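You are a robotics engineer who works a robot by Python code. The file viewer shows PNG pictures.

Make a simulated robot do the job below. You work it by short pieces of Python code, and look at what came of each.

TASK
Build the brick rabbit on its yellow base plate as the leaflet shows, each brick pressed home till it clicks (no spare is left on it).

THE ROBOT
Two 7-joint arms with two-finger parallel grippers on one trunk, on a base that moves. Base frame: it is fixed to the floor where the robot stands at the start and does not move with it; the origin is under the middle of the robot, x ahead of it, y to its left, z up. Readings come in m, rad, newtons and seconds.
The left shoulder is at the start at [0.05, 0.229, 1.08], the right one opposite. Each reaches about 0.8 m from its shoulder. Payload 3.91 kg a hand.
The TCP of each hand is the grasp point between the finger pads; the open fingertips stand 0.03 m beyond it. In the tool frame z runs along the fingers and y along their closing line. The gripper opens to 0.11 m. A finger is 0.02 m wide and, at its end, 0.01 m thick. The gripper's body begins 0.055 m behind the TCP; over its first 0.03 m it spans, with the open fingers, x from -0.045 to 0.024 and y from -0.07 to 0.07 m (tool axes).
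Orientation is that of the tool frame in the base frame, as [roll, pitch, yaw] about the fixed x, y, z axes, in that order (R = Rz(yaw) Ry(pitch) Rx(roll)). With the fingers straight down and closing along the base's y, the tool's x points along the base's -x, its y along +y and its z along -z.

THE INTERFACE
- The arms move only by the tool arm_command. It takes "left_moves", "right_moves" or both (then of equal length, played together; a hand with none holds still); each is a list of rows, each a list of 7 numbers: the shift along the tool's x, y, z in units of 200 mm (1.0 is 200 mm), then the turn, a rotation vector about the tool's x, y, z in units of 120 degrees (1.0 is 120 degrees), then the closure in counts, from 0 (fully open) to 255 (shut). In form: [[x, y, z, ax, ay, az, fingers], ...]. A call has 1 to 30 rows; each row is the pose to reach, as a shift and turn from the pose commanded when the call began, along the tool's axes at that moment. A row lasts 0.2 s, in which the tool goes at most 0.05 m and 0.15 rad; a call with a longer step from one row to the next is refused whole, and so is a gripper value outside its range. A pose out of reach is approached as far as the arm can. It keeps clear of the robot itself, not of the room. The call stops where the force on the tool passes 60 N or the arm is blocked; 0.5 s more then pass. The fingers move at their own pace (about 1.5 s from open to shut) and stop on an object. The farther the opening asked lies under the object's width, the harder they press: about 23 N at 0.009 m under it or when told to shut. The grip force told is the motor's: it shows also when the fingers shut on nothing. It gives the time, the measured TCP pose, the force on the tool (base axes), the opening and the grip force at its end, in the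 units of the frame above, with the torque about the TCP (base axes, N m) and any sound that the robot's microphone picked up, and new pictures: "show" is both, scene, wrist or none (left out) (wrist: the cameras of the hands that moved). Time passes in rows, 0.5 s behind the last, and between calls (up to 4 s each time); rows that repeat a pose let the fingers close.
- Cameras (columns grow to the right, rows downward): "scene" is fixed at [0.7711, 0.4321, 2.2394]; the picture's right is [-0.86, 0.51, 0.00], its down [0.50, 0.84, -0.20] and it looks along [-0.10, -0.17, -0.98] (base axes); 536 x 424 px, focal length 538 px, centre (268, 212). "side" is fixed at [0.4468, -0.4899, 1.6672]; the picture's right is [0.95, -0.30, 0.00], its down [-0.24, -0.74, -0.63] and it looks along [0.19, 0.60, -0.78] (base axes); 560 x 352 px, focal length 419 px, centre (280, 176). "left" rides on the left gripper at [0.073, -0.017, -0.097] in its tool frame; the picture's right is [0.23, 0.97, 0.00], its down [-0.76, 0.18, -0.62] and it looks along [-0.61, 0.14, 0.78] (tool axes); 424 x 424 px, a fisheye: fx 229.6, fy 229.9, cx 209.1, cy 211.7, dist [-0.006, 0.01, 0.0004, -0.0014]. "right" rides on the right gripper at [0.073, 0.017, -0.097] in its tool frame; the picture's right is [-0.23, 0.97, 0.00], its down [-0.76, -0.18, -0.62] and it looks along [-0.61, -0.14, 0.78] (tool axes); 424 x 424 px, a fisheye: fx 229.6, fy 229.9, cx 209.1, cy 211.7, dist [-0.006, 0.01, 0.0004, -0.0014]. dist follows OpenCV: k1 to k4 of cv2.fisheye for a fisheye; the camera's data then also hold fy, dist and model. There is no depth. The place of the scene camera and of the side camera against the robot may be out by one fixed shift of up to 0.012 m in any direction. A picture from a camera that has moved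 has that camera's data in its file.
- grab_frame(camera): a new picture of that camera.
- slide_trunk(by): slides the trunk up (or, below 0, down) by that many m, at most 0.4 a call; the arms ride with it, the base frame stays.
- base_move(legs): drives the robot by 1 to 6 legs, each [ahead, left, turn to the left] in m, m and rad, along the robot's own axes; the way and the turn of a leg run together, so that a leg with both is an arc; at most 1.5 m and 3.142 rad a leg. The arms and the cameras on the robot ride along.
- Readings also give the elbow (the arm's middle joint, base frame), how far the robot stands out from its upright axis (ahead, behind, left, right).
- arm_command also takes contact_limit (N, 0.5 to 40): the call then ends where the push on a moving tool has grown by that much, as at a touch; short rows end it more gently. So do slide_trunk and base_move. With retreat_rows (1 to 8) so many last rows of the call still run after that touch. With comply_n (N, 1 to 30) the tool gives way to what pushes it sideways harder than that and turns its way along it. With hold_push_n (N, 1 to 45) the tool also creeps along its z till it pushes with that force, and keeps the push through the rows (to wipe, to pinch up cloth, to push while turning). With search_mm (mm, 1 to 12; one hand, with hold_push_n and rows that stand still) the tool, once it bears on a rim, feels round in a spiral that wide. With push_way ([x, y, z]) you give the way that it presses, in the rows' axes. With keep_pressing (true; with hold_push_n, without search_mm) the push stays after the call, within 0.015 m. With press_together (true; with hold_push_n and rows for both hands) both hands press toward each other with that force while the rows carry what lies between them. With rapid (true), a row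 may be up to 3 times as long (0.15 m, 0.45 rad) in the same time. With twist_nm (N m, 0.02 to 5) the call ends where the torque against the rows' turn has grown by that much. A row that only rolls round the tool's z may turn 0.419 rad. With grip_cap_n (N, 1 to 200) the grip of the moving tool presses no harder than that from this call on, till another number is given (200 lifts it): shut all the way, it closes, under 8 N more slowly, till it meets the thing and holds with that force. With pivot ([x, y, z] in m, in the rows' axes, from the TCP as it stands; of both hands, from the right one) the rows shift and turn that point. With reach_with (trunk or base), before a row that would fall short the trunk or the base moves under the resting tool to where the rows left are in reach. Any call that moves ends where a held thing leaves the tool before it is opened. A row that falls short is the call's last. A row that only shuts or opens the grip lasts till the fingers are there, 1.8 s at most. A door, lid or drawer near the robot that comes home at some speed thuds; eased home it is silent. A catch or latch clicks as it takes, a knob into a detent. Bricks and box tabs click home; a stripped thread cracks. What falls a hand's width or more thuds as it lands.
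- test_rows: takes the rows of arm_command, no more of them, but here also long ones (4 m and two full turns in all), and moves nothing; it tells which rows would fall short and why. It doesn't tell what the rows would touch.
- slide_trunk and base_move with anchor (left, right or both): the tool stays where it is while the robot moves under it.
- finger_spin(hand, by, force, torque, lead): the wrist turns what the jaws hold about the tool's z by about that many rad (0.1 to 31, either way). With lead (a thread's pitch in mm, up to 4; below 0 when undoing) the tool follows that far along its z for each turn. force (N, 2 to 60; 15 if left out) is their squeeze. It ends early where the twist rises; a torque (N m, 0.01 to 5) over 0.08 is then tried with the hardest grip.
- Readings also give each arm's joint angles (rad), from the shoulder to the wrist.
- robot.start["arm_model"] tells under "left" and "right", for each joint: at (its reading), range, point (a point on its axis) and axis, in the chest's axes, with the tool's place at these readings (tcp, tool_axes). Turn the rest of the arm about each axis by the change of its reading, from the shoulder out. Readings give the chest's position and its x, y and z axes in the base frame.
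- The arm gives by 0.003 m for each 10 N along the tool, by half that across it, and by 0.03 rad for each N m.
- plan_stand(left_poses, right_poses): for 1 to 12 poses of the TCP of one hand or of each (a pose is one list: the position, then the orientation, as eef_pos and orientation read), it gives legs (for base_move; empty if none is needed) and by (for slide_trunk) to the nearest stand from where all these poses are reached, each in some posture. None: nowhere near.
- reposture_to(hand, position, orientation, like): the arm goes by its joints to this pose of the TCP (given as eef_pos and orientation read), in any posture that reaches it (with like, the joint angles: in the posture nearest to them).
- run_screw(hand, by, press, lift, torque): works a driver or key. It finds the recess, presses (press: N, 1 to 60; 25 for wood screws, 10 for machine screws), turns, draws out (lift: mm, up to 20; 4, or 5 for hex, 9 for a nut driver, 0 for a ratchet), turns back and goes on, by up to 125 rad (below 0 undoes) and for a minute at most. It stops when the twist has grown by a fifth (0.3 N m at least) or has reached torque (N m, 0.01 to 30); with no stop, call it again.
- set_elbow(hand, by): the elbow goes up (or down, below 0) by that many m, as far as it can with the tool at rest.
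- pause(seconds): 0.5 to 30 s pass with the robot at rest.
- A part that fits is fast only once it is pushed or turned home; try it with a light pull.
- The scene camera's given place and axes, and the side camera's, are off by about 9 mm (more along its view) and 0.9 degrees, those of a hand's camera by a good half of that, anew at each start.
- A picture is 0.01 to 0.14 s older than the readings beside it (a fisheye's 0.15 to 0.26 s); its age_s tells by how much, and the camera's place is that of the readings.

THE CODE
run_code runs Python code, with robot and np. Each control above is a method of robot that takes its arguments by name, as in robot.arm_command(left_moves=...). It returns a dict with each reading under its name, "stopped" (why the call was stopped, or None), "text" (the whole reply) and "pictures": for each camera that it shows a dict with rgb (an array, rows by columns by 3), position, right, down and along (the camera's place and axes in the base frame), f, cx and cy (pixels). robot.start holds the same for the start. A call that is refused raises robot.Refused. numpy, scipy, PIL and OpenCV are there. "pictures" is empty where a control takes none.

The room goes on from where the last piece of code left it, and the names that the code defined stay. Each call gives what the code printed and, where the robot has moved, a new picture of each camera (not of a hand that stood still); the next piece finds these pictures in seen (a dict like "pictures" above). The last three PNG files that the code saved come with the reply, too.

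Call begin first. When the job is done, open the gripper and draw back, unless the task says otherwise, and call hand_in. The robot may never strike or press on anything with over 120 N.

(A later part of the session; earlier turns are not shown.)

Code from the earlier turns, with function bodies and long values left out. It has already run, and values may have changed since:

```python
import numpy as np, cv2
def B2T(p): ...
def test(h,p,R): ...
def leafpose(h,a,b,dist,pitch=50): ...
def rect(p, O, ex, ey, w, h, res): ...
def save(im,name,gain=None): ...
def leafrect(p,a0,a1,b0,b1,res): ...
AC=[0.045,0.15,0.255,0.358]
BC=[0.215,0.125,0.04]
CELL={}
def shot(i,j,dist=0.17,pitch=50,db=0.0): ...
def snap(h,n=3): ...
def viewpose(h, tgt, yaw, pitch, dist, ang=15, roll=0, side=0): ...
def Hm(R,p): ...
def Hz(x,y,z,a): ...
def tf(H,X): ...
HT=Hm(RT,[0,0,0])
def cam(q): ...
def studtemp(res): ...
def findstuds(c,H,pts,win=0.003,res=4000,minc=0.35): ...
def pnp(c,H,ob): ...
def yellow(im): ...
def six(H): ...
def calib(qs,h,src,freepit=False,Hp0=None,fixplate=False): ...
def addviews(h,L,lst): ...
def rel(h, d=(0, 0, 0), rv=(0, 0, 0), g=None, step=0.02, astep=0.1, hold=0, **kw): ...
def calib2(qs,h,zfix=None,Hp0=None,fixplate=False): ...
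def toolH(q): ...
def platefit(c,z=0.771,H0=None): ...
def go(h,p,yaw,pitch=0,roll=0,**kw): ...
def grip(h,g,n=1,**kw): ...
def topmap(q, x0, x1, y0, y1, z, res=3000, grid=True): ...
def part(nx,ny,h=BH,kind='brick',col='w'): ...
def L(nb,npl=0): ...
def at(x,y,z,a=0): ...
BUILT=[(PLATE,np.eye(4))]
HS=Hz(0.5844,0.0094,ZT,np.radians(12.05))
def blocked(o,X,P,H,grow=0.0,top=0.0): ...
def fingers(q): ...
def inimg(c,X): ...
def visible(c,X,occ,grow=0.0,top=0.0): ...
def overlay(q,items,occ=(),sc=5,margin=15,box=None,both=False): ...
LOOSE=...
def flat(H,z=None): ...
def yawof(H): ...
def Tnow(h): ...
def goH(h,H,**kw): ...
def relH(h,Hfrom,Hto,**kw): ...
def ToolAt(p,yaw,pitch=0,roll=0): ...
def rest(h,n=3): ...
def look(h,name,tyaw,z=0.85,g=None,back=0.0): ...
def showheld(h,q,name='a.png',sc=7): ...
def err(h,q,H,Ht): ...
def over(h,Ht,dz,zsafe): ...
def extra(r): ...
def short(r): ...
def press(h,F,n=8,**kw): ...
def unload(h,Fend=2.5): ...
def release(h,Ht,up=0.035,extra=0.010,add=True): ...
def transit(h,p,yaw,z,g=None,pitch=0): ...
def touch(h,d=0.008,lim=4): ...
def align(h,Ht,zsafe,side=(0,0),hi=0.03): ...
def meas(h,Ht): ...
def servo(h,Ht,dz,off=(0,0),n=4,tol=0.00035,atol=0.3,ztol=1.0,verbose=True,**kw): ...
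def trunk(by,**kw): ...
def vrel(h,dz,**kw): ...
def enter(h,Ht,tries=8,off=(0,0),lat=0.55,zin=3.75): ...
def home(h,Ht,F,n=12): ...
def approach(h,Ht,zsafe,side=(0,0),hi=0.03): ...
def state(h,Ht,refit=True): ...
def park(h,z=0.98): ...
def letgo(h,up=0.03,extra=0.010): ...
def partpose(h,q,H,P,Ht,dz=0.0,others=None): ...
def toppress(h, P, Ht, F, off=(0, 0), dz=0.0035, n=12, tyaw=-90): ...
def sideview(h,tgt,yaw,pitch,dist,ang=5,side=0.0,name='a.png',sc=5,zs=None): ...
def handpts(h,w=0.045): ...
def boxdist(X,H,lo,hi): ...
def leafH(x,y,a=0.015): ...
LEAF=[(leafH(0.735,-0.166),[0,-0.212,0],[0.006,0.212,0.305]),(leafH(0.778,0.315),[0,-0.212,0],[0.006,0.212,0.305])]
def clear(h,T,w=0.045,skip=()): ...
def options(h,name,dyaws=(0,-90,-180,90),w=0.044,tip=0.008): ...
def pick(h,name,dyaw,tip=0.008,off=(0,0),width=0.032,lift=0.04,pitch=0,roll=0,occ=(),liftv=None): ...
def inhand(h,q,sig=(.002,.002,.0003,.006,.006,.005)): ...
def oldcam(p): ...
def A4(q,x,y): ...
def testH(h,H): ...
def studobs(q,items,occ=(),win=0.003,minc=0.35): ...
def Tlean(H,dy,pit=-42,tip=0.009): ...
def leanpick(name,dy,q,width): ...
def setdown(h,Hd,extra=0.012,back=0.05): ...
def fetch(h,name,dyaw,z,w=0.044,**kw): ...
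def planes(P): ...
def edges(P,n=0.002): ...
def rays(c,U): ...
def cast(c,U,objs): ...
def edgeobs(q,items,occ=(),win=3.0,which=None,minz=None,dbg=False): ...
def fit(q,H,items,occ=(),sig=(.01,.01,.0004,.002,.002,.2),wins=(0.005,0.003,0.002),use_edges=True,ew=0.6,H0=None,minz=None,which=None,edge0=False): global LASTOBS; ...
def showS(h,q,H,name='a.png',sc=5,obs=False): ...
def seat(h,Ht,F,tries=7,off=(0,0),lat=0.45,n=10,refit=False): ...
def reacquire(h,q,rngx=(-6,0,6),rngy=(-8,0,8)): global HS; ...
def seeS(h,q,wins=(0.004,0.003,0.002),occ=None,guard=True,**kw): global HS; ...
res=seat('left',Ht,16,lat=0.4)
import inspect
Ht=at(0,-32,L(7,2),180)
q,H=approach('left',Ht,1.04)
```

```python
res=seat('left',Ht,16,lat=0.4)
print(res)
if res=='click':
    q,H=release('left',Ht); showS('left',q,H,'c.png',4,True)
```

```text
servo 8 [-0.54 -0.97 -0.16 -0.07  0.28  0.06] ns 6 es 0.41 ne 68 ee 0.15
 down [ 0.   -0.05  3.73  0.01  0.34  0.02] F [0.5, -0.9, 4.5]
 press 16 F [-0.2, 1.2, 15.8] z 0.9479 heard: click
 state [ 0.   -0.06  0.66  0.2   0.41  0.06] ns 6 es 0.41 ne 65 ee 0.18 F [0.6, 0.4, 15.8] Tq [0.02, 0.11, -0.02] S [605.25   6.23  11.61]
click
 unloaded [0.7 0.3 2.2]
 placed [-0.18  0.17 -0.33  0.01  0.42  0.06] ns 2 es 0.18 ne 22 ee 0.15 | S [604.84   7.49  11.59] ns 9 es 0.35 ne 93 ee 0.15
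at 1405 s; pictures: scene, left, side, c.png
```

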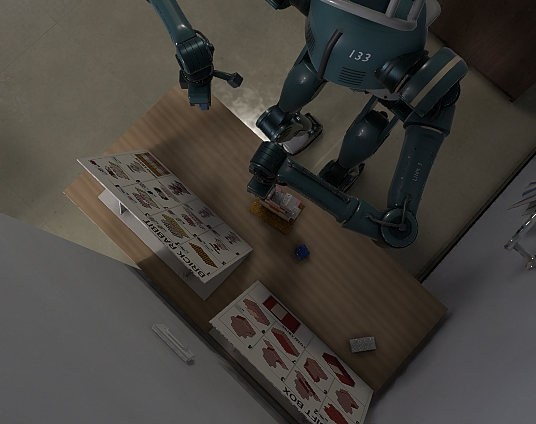

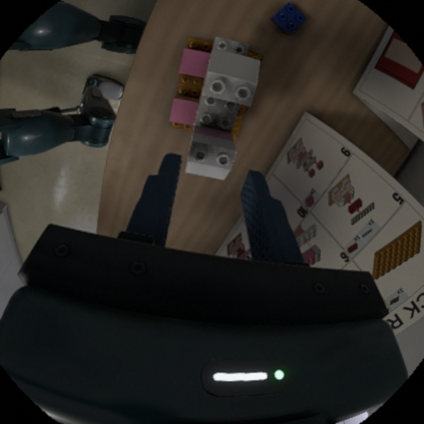

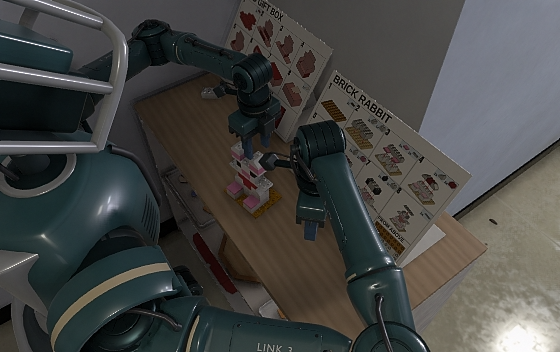

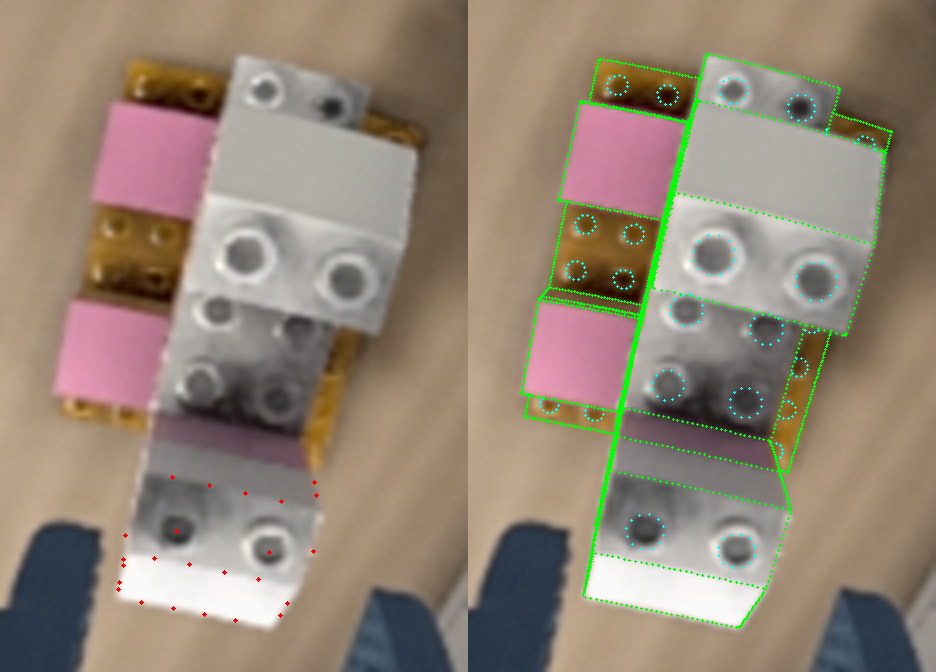

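```python
print(Tnow('left'))
print(len(BUILT))
```

```text
[[-0.2008  0.9796  0.0007  0.6114]
 [ 0.9795  0.2008  0.0144 -0.0213]
 [ 0.014   0.0036 -0.9999  0.9823]
 [ 0.      0.      0.      1.    ]]
23
at 1405 s; pictures: none, as the robot has not moved
```

```python
for pitch in (25,30,35,40,45):
  for dist in (0.2,0.23,0.26):
    p,R=viewpose('left',tf(HS,[-0.016,0,0.11]),13,pitch,dist,20,0,0.1)
    T=np.linalg.inv(HT)@Hm(R,p)
    t=test('left',p,R)
    print(pitch,dist,np.round(T[:3,3],3),clear('left',T,0.11),t[:60])
```

```text
25 0.2 [ 0.557 -0.006  0.954] {'leaf': 208, 'wall': 460, 'table': 162, 'tower': 14, 'B22': 174} every row is in reach
25 0.23 [ 0.537 -0.014  0.975] {'leaf': 236, 'wall': 467, 'table': 183, 'tower': 37, 'B22': 202} every row is in reach
25 0.26 [ 0.517 -0.021  0.996] {'leaf': 264, 'wall': 475, 'table': 204, 'tower': 66, 'B22': 231} every row is in reach
30 0.2 [ 0.55  -0.008  0.95 ] {'leaf': 212, 'wall': 461, 'table': 159, 'tower': 19, 'B22': 175} every row is in reach
30 0.23 [ 0.529 -0.016  0.97 ] {'leaf': 240, 'wall': 469, 'table': 179, 'tower': 43, 'B22': 203} every row is in reach
30 0.26 [ 0.507 -0.024  0.989] {'leaf': 269, 'wall': 477, 'table': 198, 'tower': 71, 'B22': 231} every row is in reach
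35 0.2 [ 0.543 -0.009  0.947] {'leaf': 215, 'wall': 463, 'table': 156, 'tower': 23, 'B22': 176} every row is in reach
35 0.23 [ 0.52  -0.018  0.964] {'leaf': 244, 'wall': 471, 'table': 173, 'tower': 48, 'B22': 203} every row is in reach
35 0.26 [ 0.497 -0.026  0.981] {'leaf': 273, 'wall': 479, 'table': 190, 'tower': 76, 'B22': 231} every row is in reach
40 0.2 [ 0.537 -0.011  0.942] {'leaf': 218, 'wall': 464, 'table': 153, 'tower': 28, 'B22': 176} every row is in reach
40 0.23 [ 0.513 -0.019  0.957] {'leaf': 247, 'wall': 473, 'table': 168, 'tower': 54, 'B22': 203} every row is in reach
40 0.26 [ 0.488 -0.028  0.972] {'leaf': 276, 'wall': 482, 'table': 183, 'tower': 81, 'B22': 231} left hand would fall short: row 10, 11, 12 (row 10: joint 4 
45 0.2 [ 0.531 -0.012  0.937] {'leaf': 221, 'wall': 466, 'table': 149, 'tower': 32, 'B22': 175} every row is in reach
45 0.23 [ 0.506 -0.021  0.95 ] {'leaf': 250, 'wall': 475, 'table': 161, 'tower': 59, 'B22': 202} left hand would fall short: row 10, 11, 12 (row 10: joint 4 
45 0.26 [ 0.48  -0.03   0.962] {'leaf': 278, 'wall': 483, 'table': 174, 'tower': 87, 'B22': 230} left hand would fall short: row 9, 10, 11, 12 (row 9: joint
at 1405 s; pictures: scene, side
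```

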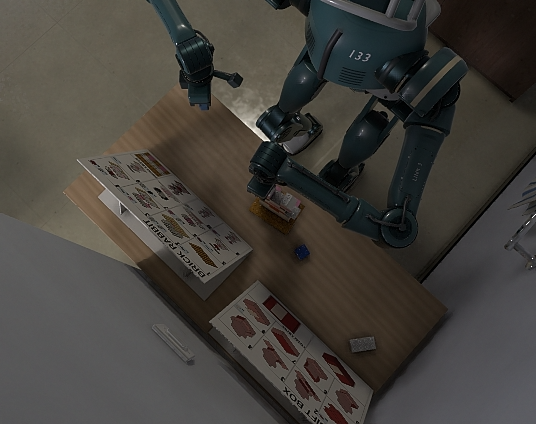

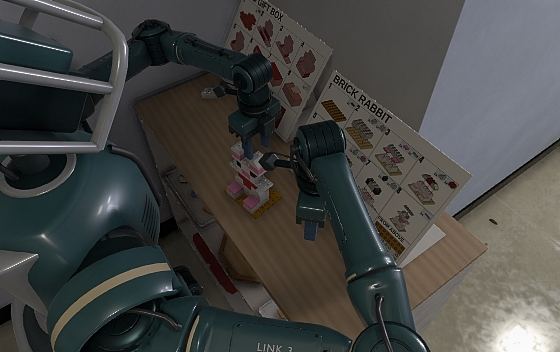

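```python
T=Tnow('left'); goH('left',Hz(0,0,1.05-T[2,3],0)@T,fix=0)
go('left',[0.52,0.0,1.05],0,10,fix=0,g=0)
r=sideview('left',tf(HS,[-0.016,0,0.105]),13,38,0.235,ang=20,side=0.1,sc=4)
```

```text
[ 0.5116 -0.0202  0.9574] every row is in reach
[603.97   5.99 759.37  -0.05   0.16  11.6 ] ns 17 es 0.43 ne 286 ee 0.16
at 1411 s; pictures: scene, left, side, a.png
```

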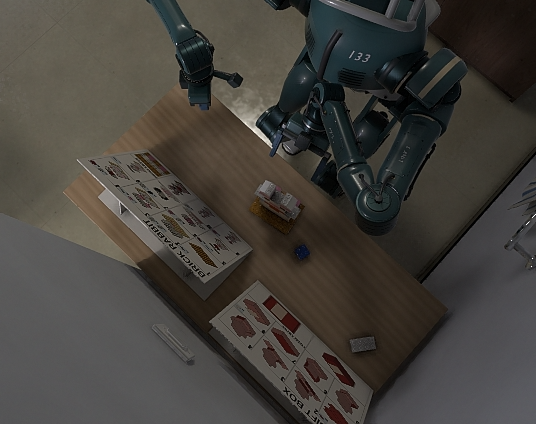

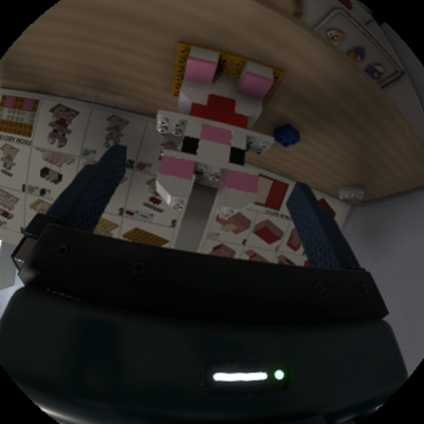

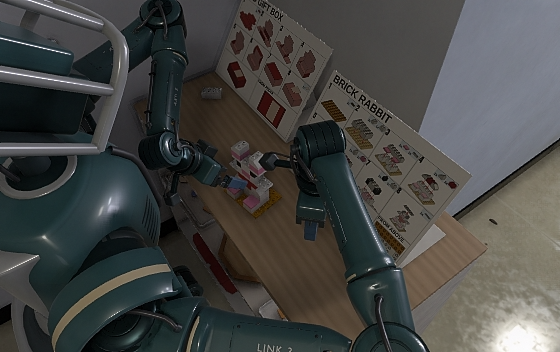

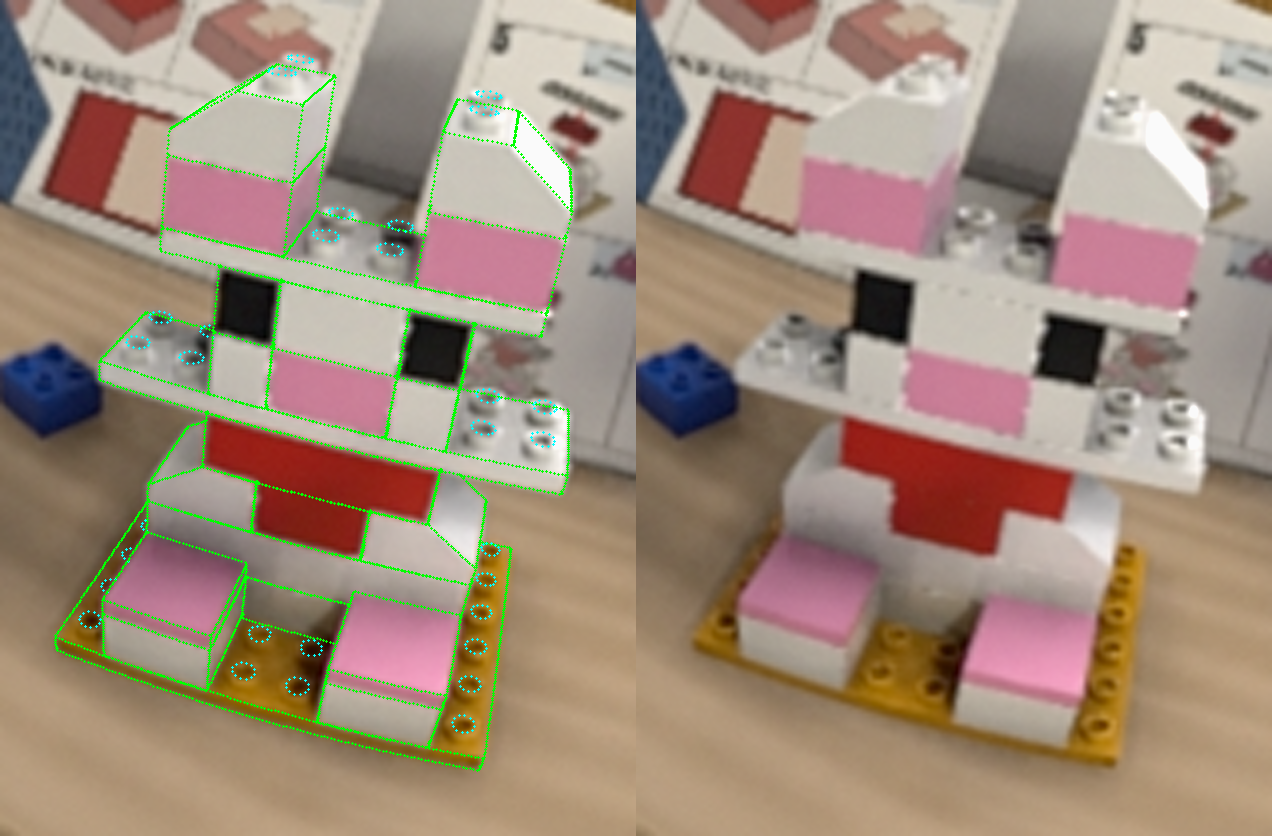

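```python
import os,glob
print(os.getcwd(),[(f,os.path.getsize(f)) for f in glob.glob('*.png')])
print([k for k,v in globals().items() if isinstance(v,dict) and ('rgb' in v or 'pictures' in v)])
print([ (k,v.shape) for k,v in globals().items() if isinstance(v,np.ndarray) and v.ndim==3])
print(LEAF)
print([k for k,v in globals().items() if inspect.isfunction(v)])
```

```text
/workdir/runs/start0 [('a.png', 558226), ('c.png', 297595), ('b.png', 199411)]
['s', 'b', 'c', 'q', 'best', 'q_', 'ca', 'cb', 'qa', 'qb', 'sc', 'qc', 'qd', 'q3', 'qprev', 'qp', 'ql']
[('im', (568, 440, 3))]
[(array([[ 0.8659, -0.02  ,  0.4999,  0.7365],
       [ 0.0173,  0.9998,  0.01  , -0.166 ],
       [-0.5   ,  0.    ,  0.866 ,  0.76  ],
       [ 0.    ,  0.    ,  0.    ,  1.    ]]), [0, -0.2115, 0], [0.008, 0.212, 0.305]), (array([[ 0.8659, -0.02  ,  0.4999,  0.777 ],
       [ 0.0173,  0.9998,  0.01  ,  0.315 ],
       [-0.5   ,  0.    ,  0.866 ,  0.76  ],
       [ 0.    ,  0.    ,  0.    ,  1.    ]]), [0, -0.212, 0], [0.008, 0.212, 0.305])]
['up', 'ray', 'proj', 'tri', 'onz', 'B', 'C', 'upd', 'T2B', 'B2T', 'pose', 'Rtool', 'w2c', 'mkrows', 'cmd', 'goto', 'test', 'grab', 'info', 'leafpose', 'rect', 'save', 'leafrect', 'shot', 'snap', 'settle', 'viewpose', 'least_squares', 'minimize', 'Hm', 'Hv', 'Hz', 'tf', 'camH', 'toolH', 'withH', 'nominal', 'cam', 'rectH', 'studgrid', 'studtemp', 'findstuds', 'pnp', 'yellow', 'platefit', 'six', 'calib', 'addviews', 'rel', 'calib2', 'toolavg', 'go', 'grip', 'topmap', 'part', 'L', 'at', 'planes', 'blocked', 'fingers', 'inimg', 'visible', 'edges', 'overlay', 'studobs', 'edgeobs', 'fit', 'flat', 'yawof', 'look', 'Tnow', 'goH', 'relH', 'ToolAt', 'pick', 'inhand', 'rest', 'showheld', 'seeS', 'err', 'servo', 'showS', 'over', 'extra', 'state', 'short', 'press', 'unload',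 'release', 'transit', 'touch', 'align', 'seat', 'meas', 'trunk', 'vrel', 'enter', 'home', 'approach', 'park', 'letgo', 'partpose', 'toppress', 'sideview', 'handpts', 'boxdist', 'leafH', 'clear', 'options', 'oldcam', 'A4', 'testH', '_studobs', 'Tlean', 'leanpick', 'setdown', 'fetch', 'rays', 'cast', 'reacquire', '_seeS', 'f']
at 1411 s; pictures: none, as the robot has not moved
```

```python
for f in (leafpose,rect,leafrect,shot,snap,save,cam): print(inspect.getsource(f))
for k,v in list(globals().items()):
    if isinstance(v,dict) and 'rgb' in v: print(k,np.round(B2T(np.array(v['position'])),3),np.round(v['along'],2),v['rgb'].shape)
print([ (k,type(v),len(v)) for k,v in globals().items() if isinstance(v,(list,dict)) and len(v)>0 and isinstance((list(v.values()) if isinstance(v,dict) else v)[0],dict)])
```

```text
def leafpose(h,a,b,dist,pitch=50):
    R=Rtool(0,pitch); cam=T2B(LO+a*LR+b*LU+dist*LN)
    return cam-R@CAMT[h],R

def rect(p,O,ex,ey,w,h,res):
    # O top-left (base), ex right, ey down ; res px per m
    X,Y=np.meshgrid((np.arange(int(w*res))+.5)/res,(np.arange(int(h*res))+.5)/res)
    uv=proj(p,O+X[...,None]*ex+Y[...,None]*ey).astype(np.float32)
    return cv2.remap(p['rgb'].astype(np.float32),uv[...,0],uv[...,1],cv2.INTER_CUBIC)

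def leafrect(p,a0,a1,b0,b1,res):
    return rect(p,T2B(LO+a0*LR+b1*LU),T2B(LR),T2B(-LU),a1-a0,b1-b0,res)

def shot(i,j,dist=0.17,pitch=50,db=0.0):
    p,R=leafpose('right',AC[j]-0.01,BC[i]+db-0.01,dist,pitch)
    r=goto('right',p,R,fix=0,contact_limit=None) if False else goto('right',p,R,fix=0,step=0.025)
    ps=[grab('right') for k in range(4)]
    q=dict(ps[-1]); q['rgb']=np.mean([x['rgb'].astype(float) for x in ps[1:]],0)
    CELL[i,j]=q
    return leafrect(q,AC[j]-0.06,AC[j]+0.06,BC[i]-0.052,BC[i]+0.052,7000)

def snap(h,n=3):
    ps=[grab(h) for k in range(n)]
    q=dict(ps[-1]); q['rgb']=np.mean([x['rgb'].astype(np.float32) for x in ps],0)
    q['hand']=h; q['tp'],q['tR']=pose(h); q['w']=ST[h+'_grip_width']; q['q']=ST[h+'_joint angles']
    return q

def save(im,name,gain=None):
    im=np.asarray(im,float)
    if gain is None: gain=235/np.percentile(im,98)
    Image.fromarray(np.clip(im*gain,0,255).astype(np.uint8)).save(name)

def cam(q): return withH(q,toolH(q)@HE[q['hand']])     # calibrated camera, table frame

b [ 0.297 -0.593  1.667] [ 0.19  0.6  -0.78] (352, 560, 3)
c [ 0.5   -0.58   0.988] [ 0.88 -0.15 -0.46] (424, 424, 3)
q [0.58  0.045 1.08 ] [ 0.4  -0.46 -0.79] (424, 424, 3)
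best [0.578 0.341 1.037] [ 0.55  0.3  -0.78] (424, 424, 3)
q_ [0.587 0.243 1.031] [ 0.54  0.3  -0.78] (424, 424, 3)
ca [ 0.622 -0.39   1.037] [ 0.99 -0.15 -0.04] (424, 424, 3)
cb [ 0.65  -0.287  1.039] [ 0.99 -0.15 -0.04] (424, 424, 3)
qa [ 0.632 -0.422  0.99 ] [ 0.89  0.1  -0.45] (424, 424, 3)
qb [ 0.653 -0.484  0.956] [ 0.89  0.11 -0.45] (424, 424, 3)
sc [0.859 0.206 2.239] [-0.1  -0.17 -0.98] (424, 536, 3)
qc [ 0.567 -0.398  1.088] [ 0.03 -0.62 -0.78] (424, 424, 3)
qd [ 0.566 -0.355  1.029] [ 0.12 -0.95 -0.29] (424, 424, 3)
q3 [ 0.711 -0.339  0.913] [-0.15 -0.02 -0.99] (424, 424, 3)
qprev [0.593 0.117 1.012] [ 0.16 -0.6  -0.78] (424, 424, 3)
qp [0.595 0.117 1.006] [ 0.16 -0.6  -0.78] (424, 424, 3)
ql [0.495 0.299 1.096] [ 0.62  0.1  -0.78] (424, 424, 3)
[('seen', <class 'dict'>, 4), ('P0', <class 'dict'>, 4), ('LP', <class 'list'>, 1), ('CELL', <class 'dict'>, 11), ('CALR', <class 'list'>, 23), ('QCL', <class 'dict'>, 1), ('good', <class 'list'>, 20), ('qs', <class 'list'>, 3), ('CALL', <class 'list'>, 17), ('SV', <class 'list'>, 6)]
at 1411 s; pictures: none, as the robot has not moved
```

```python
keys=sorted(CELL); print(keys)
ims=[]
for (i,j) in keys:
    im=leafrect(CELL[i,j],AC[j]-0.055,AC[j]+0.055,BC[i]-0.05,BC[i]+0.05,5000)
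    ims.append(np.clip(im*235/np.percentile(im,98),0,255))
hh=min(x.shape[0] for x in ims);ww=min(x.shape[1] for x in ims)
ims=[x[:hh,:ww] for x in ims]+[np.zeros((hh,ww,3))]
for n,nm in enumerate(['a.png','b.png','c.png']):
    s4=ims[4*n:4*n+4]
    save(np.vstack([np.hstack(s4[:2]),np.hstack(s4[2:])]),nm,1)
```

```text
[(0, 1), (0, 2), (0, 3), (1, 0), (1, 1), (1, 2), (1, 3), (2, 0), (2, 1), (2, 2), (2, 3)]
at 1411 s; pictures: a.png, b.png, c.png
```

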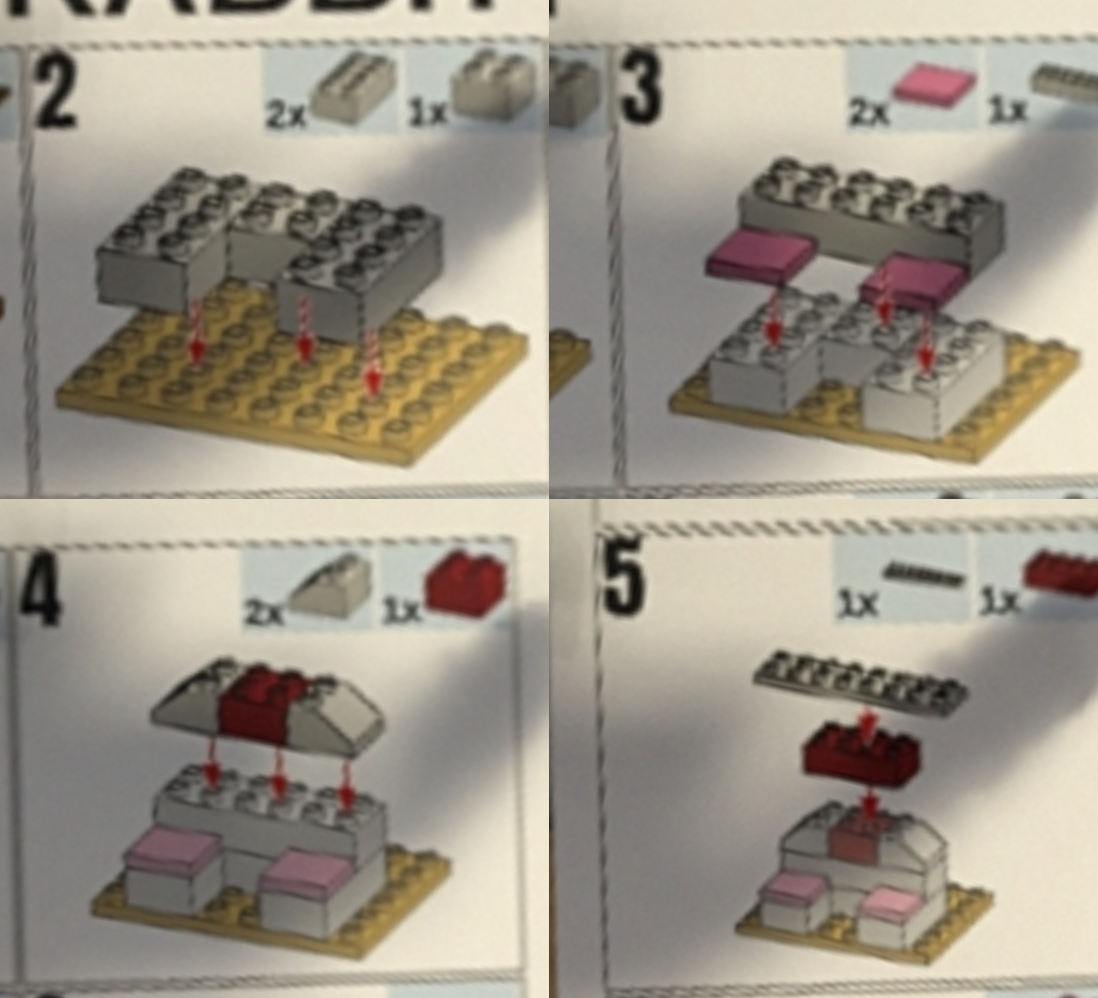

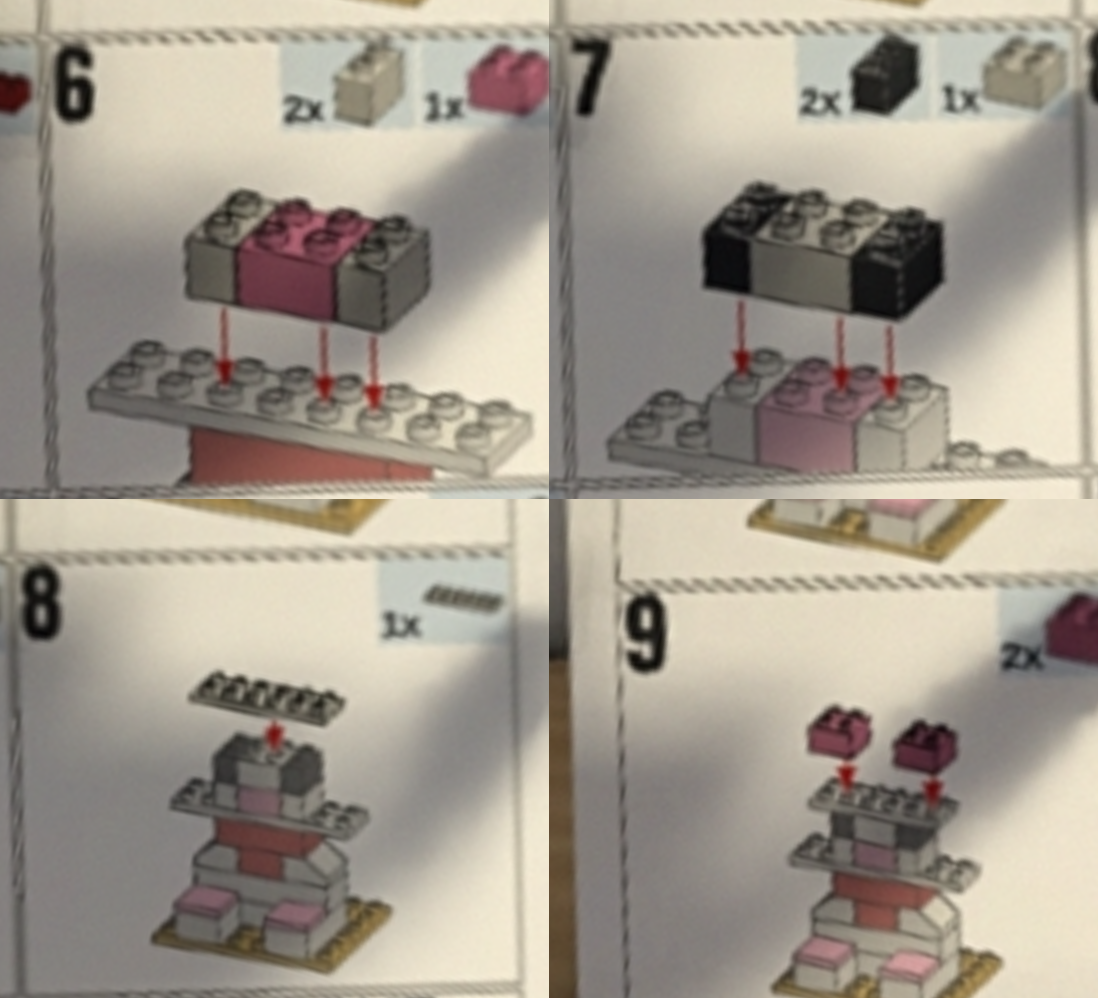

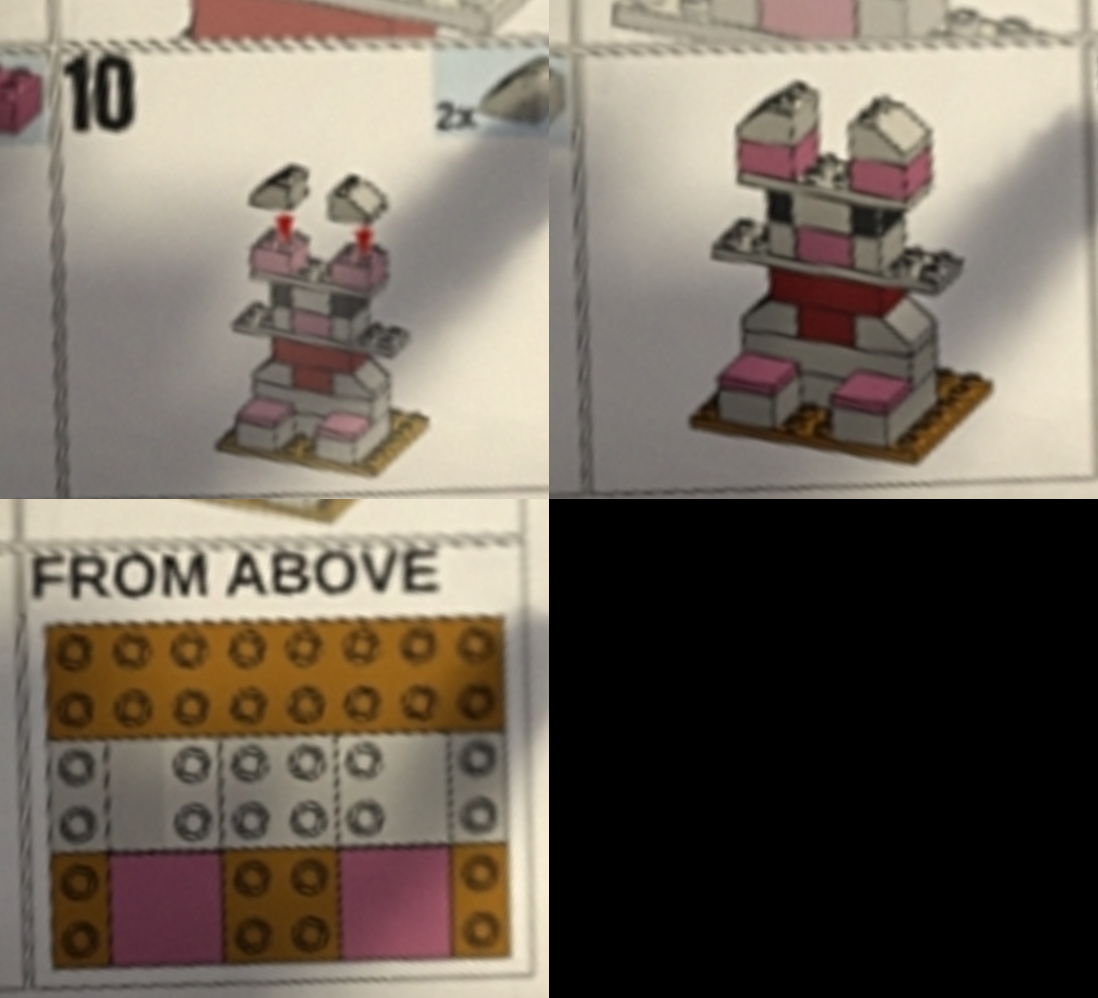

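```python
go('left',[0.51,0.0,1.05],0,15,fix=0,g=0)
go('left',[0.53,0.12,1.06],-10,0,fix=0,g=0)
park('left',1.05)
grip('left',0); grip('right',0)
r=robot.pause(seconds=2.0); print(r['text'][:900])
print(clear('left',Tnow('left'),0.11),clear('right',Tnow('right'),0.11))
s1=np.mean([robot.grab_frame(camera='scene')['pictures']['scene']['rgb'].astype(float) for k in range(4)],0)
s0=robot.start['pictures']['scene']['rgb'].astype(float)
im=np.hstack([s0[70:424,50:460],s1[70:424,50:460]])
save(cv2.resize(im,None,fx=2,fy=2,interpolation=cv2.INTER_CUBIC),'a.png',1.7)
d1=np.mean([robot.grab_frame(camera='side')['pictures']['side']['rgb'].astype(float) for k in range(4)],0)
save(cv2.resize(d1[120:240,190:320],None,fx=6,fy=6,interpolation=cv2.INTER_CUBIC),'b.png',1.6)
```

```text
time_s: 1418.1
left_eef_pos: [0.4675, 0.4355, 1.0491]
left_orientation: [3.141, -0.001, 3.071]
left_ft_force: [-0.3, 0.1, 0.3]
left_mean force: [0.12, -0.05, -0.08]
left_torque: [0.01, -0.03, 0.0]
left_grip_width: 0.1102
left_grasp_force: 0.0
left_joint angles: [1.773, 1.396, -1.45, 1.918, 1.717, -1.861, 0.197]
left_elbow: [0.1851, 0.4916, 1.1488]
right_eef_pos: [0.6271, -0.1141, 1.0314]
right_orientation: [-3.137, 0.006, 2.633]
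right_ft_force: [-0.2, -1.0, 0.2]
right_mean force: [-0.24, -0.11, 0.15]
right_torque: [-0.02, 0.0, 0.03]
right_grip_width: 0.1101
right_grasp_force: 0.2
right_joint angles: [1.689, 0.834, -1.403, 2.072, -1.381, 1.761, -1.096]
right_elbow: [0.5991, -0.4073, 1.1637]
trunk travel left (down, up): [-0.353, 0.15]
robot x, y, heading: [0.2185, -0.0555, 0.277]
stands out: [0.437, 0.295, 0.592, 0.508]
chest position: [0.2162, -0.051, 1.1334]
chest axes: [[0.962, 0.2729,
{'leaf': 283, 'wall': 163, 'table': 259, 'tower': 197, 'B22': 256} {'leaf': 218, 'wall': 705, 'table': 241, 'tower': 194, 'B22': 416}
at 1418 s; pictures: scene, right, left, side, a.png, b.png
```

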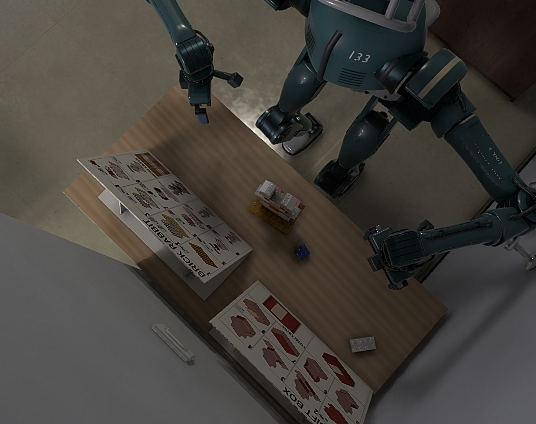

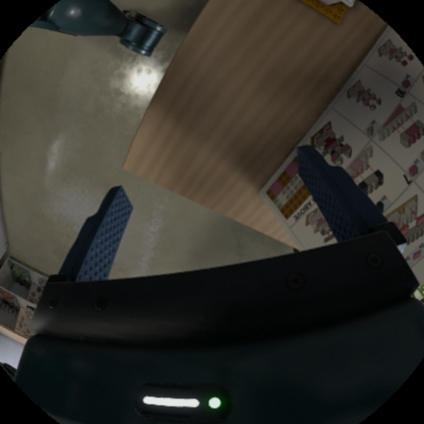

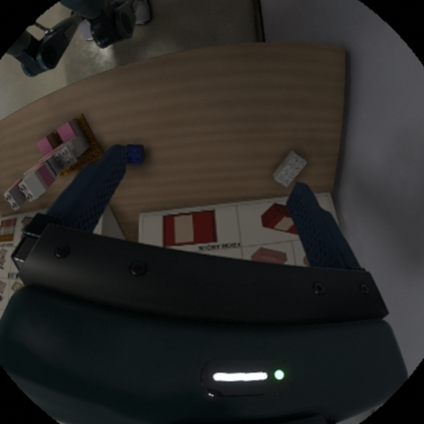

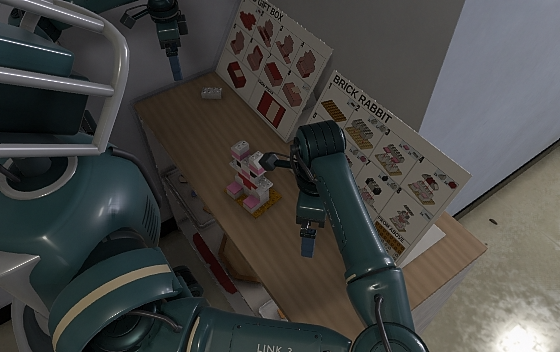

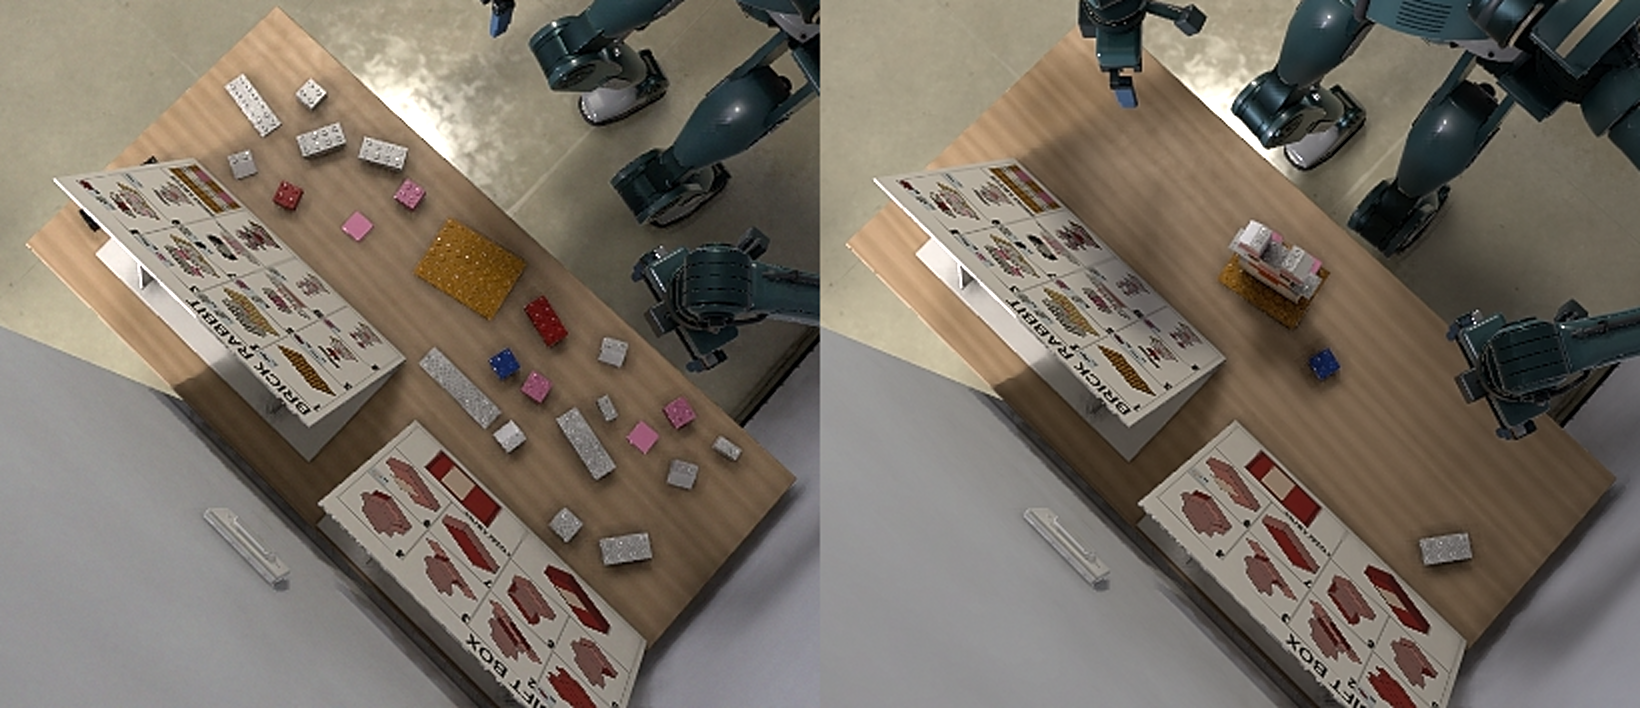

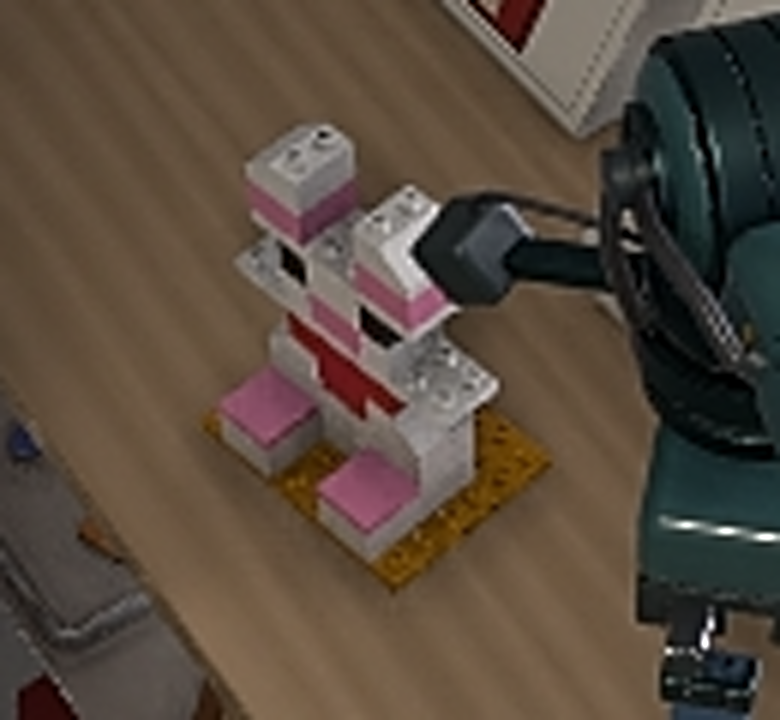

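Request:
hand_in()

```text
Handed in.
```

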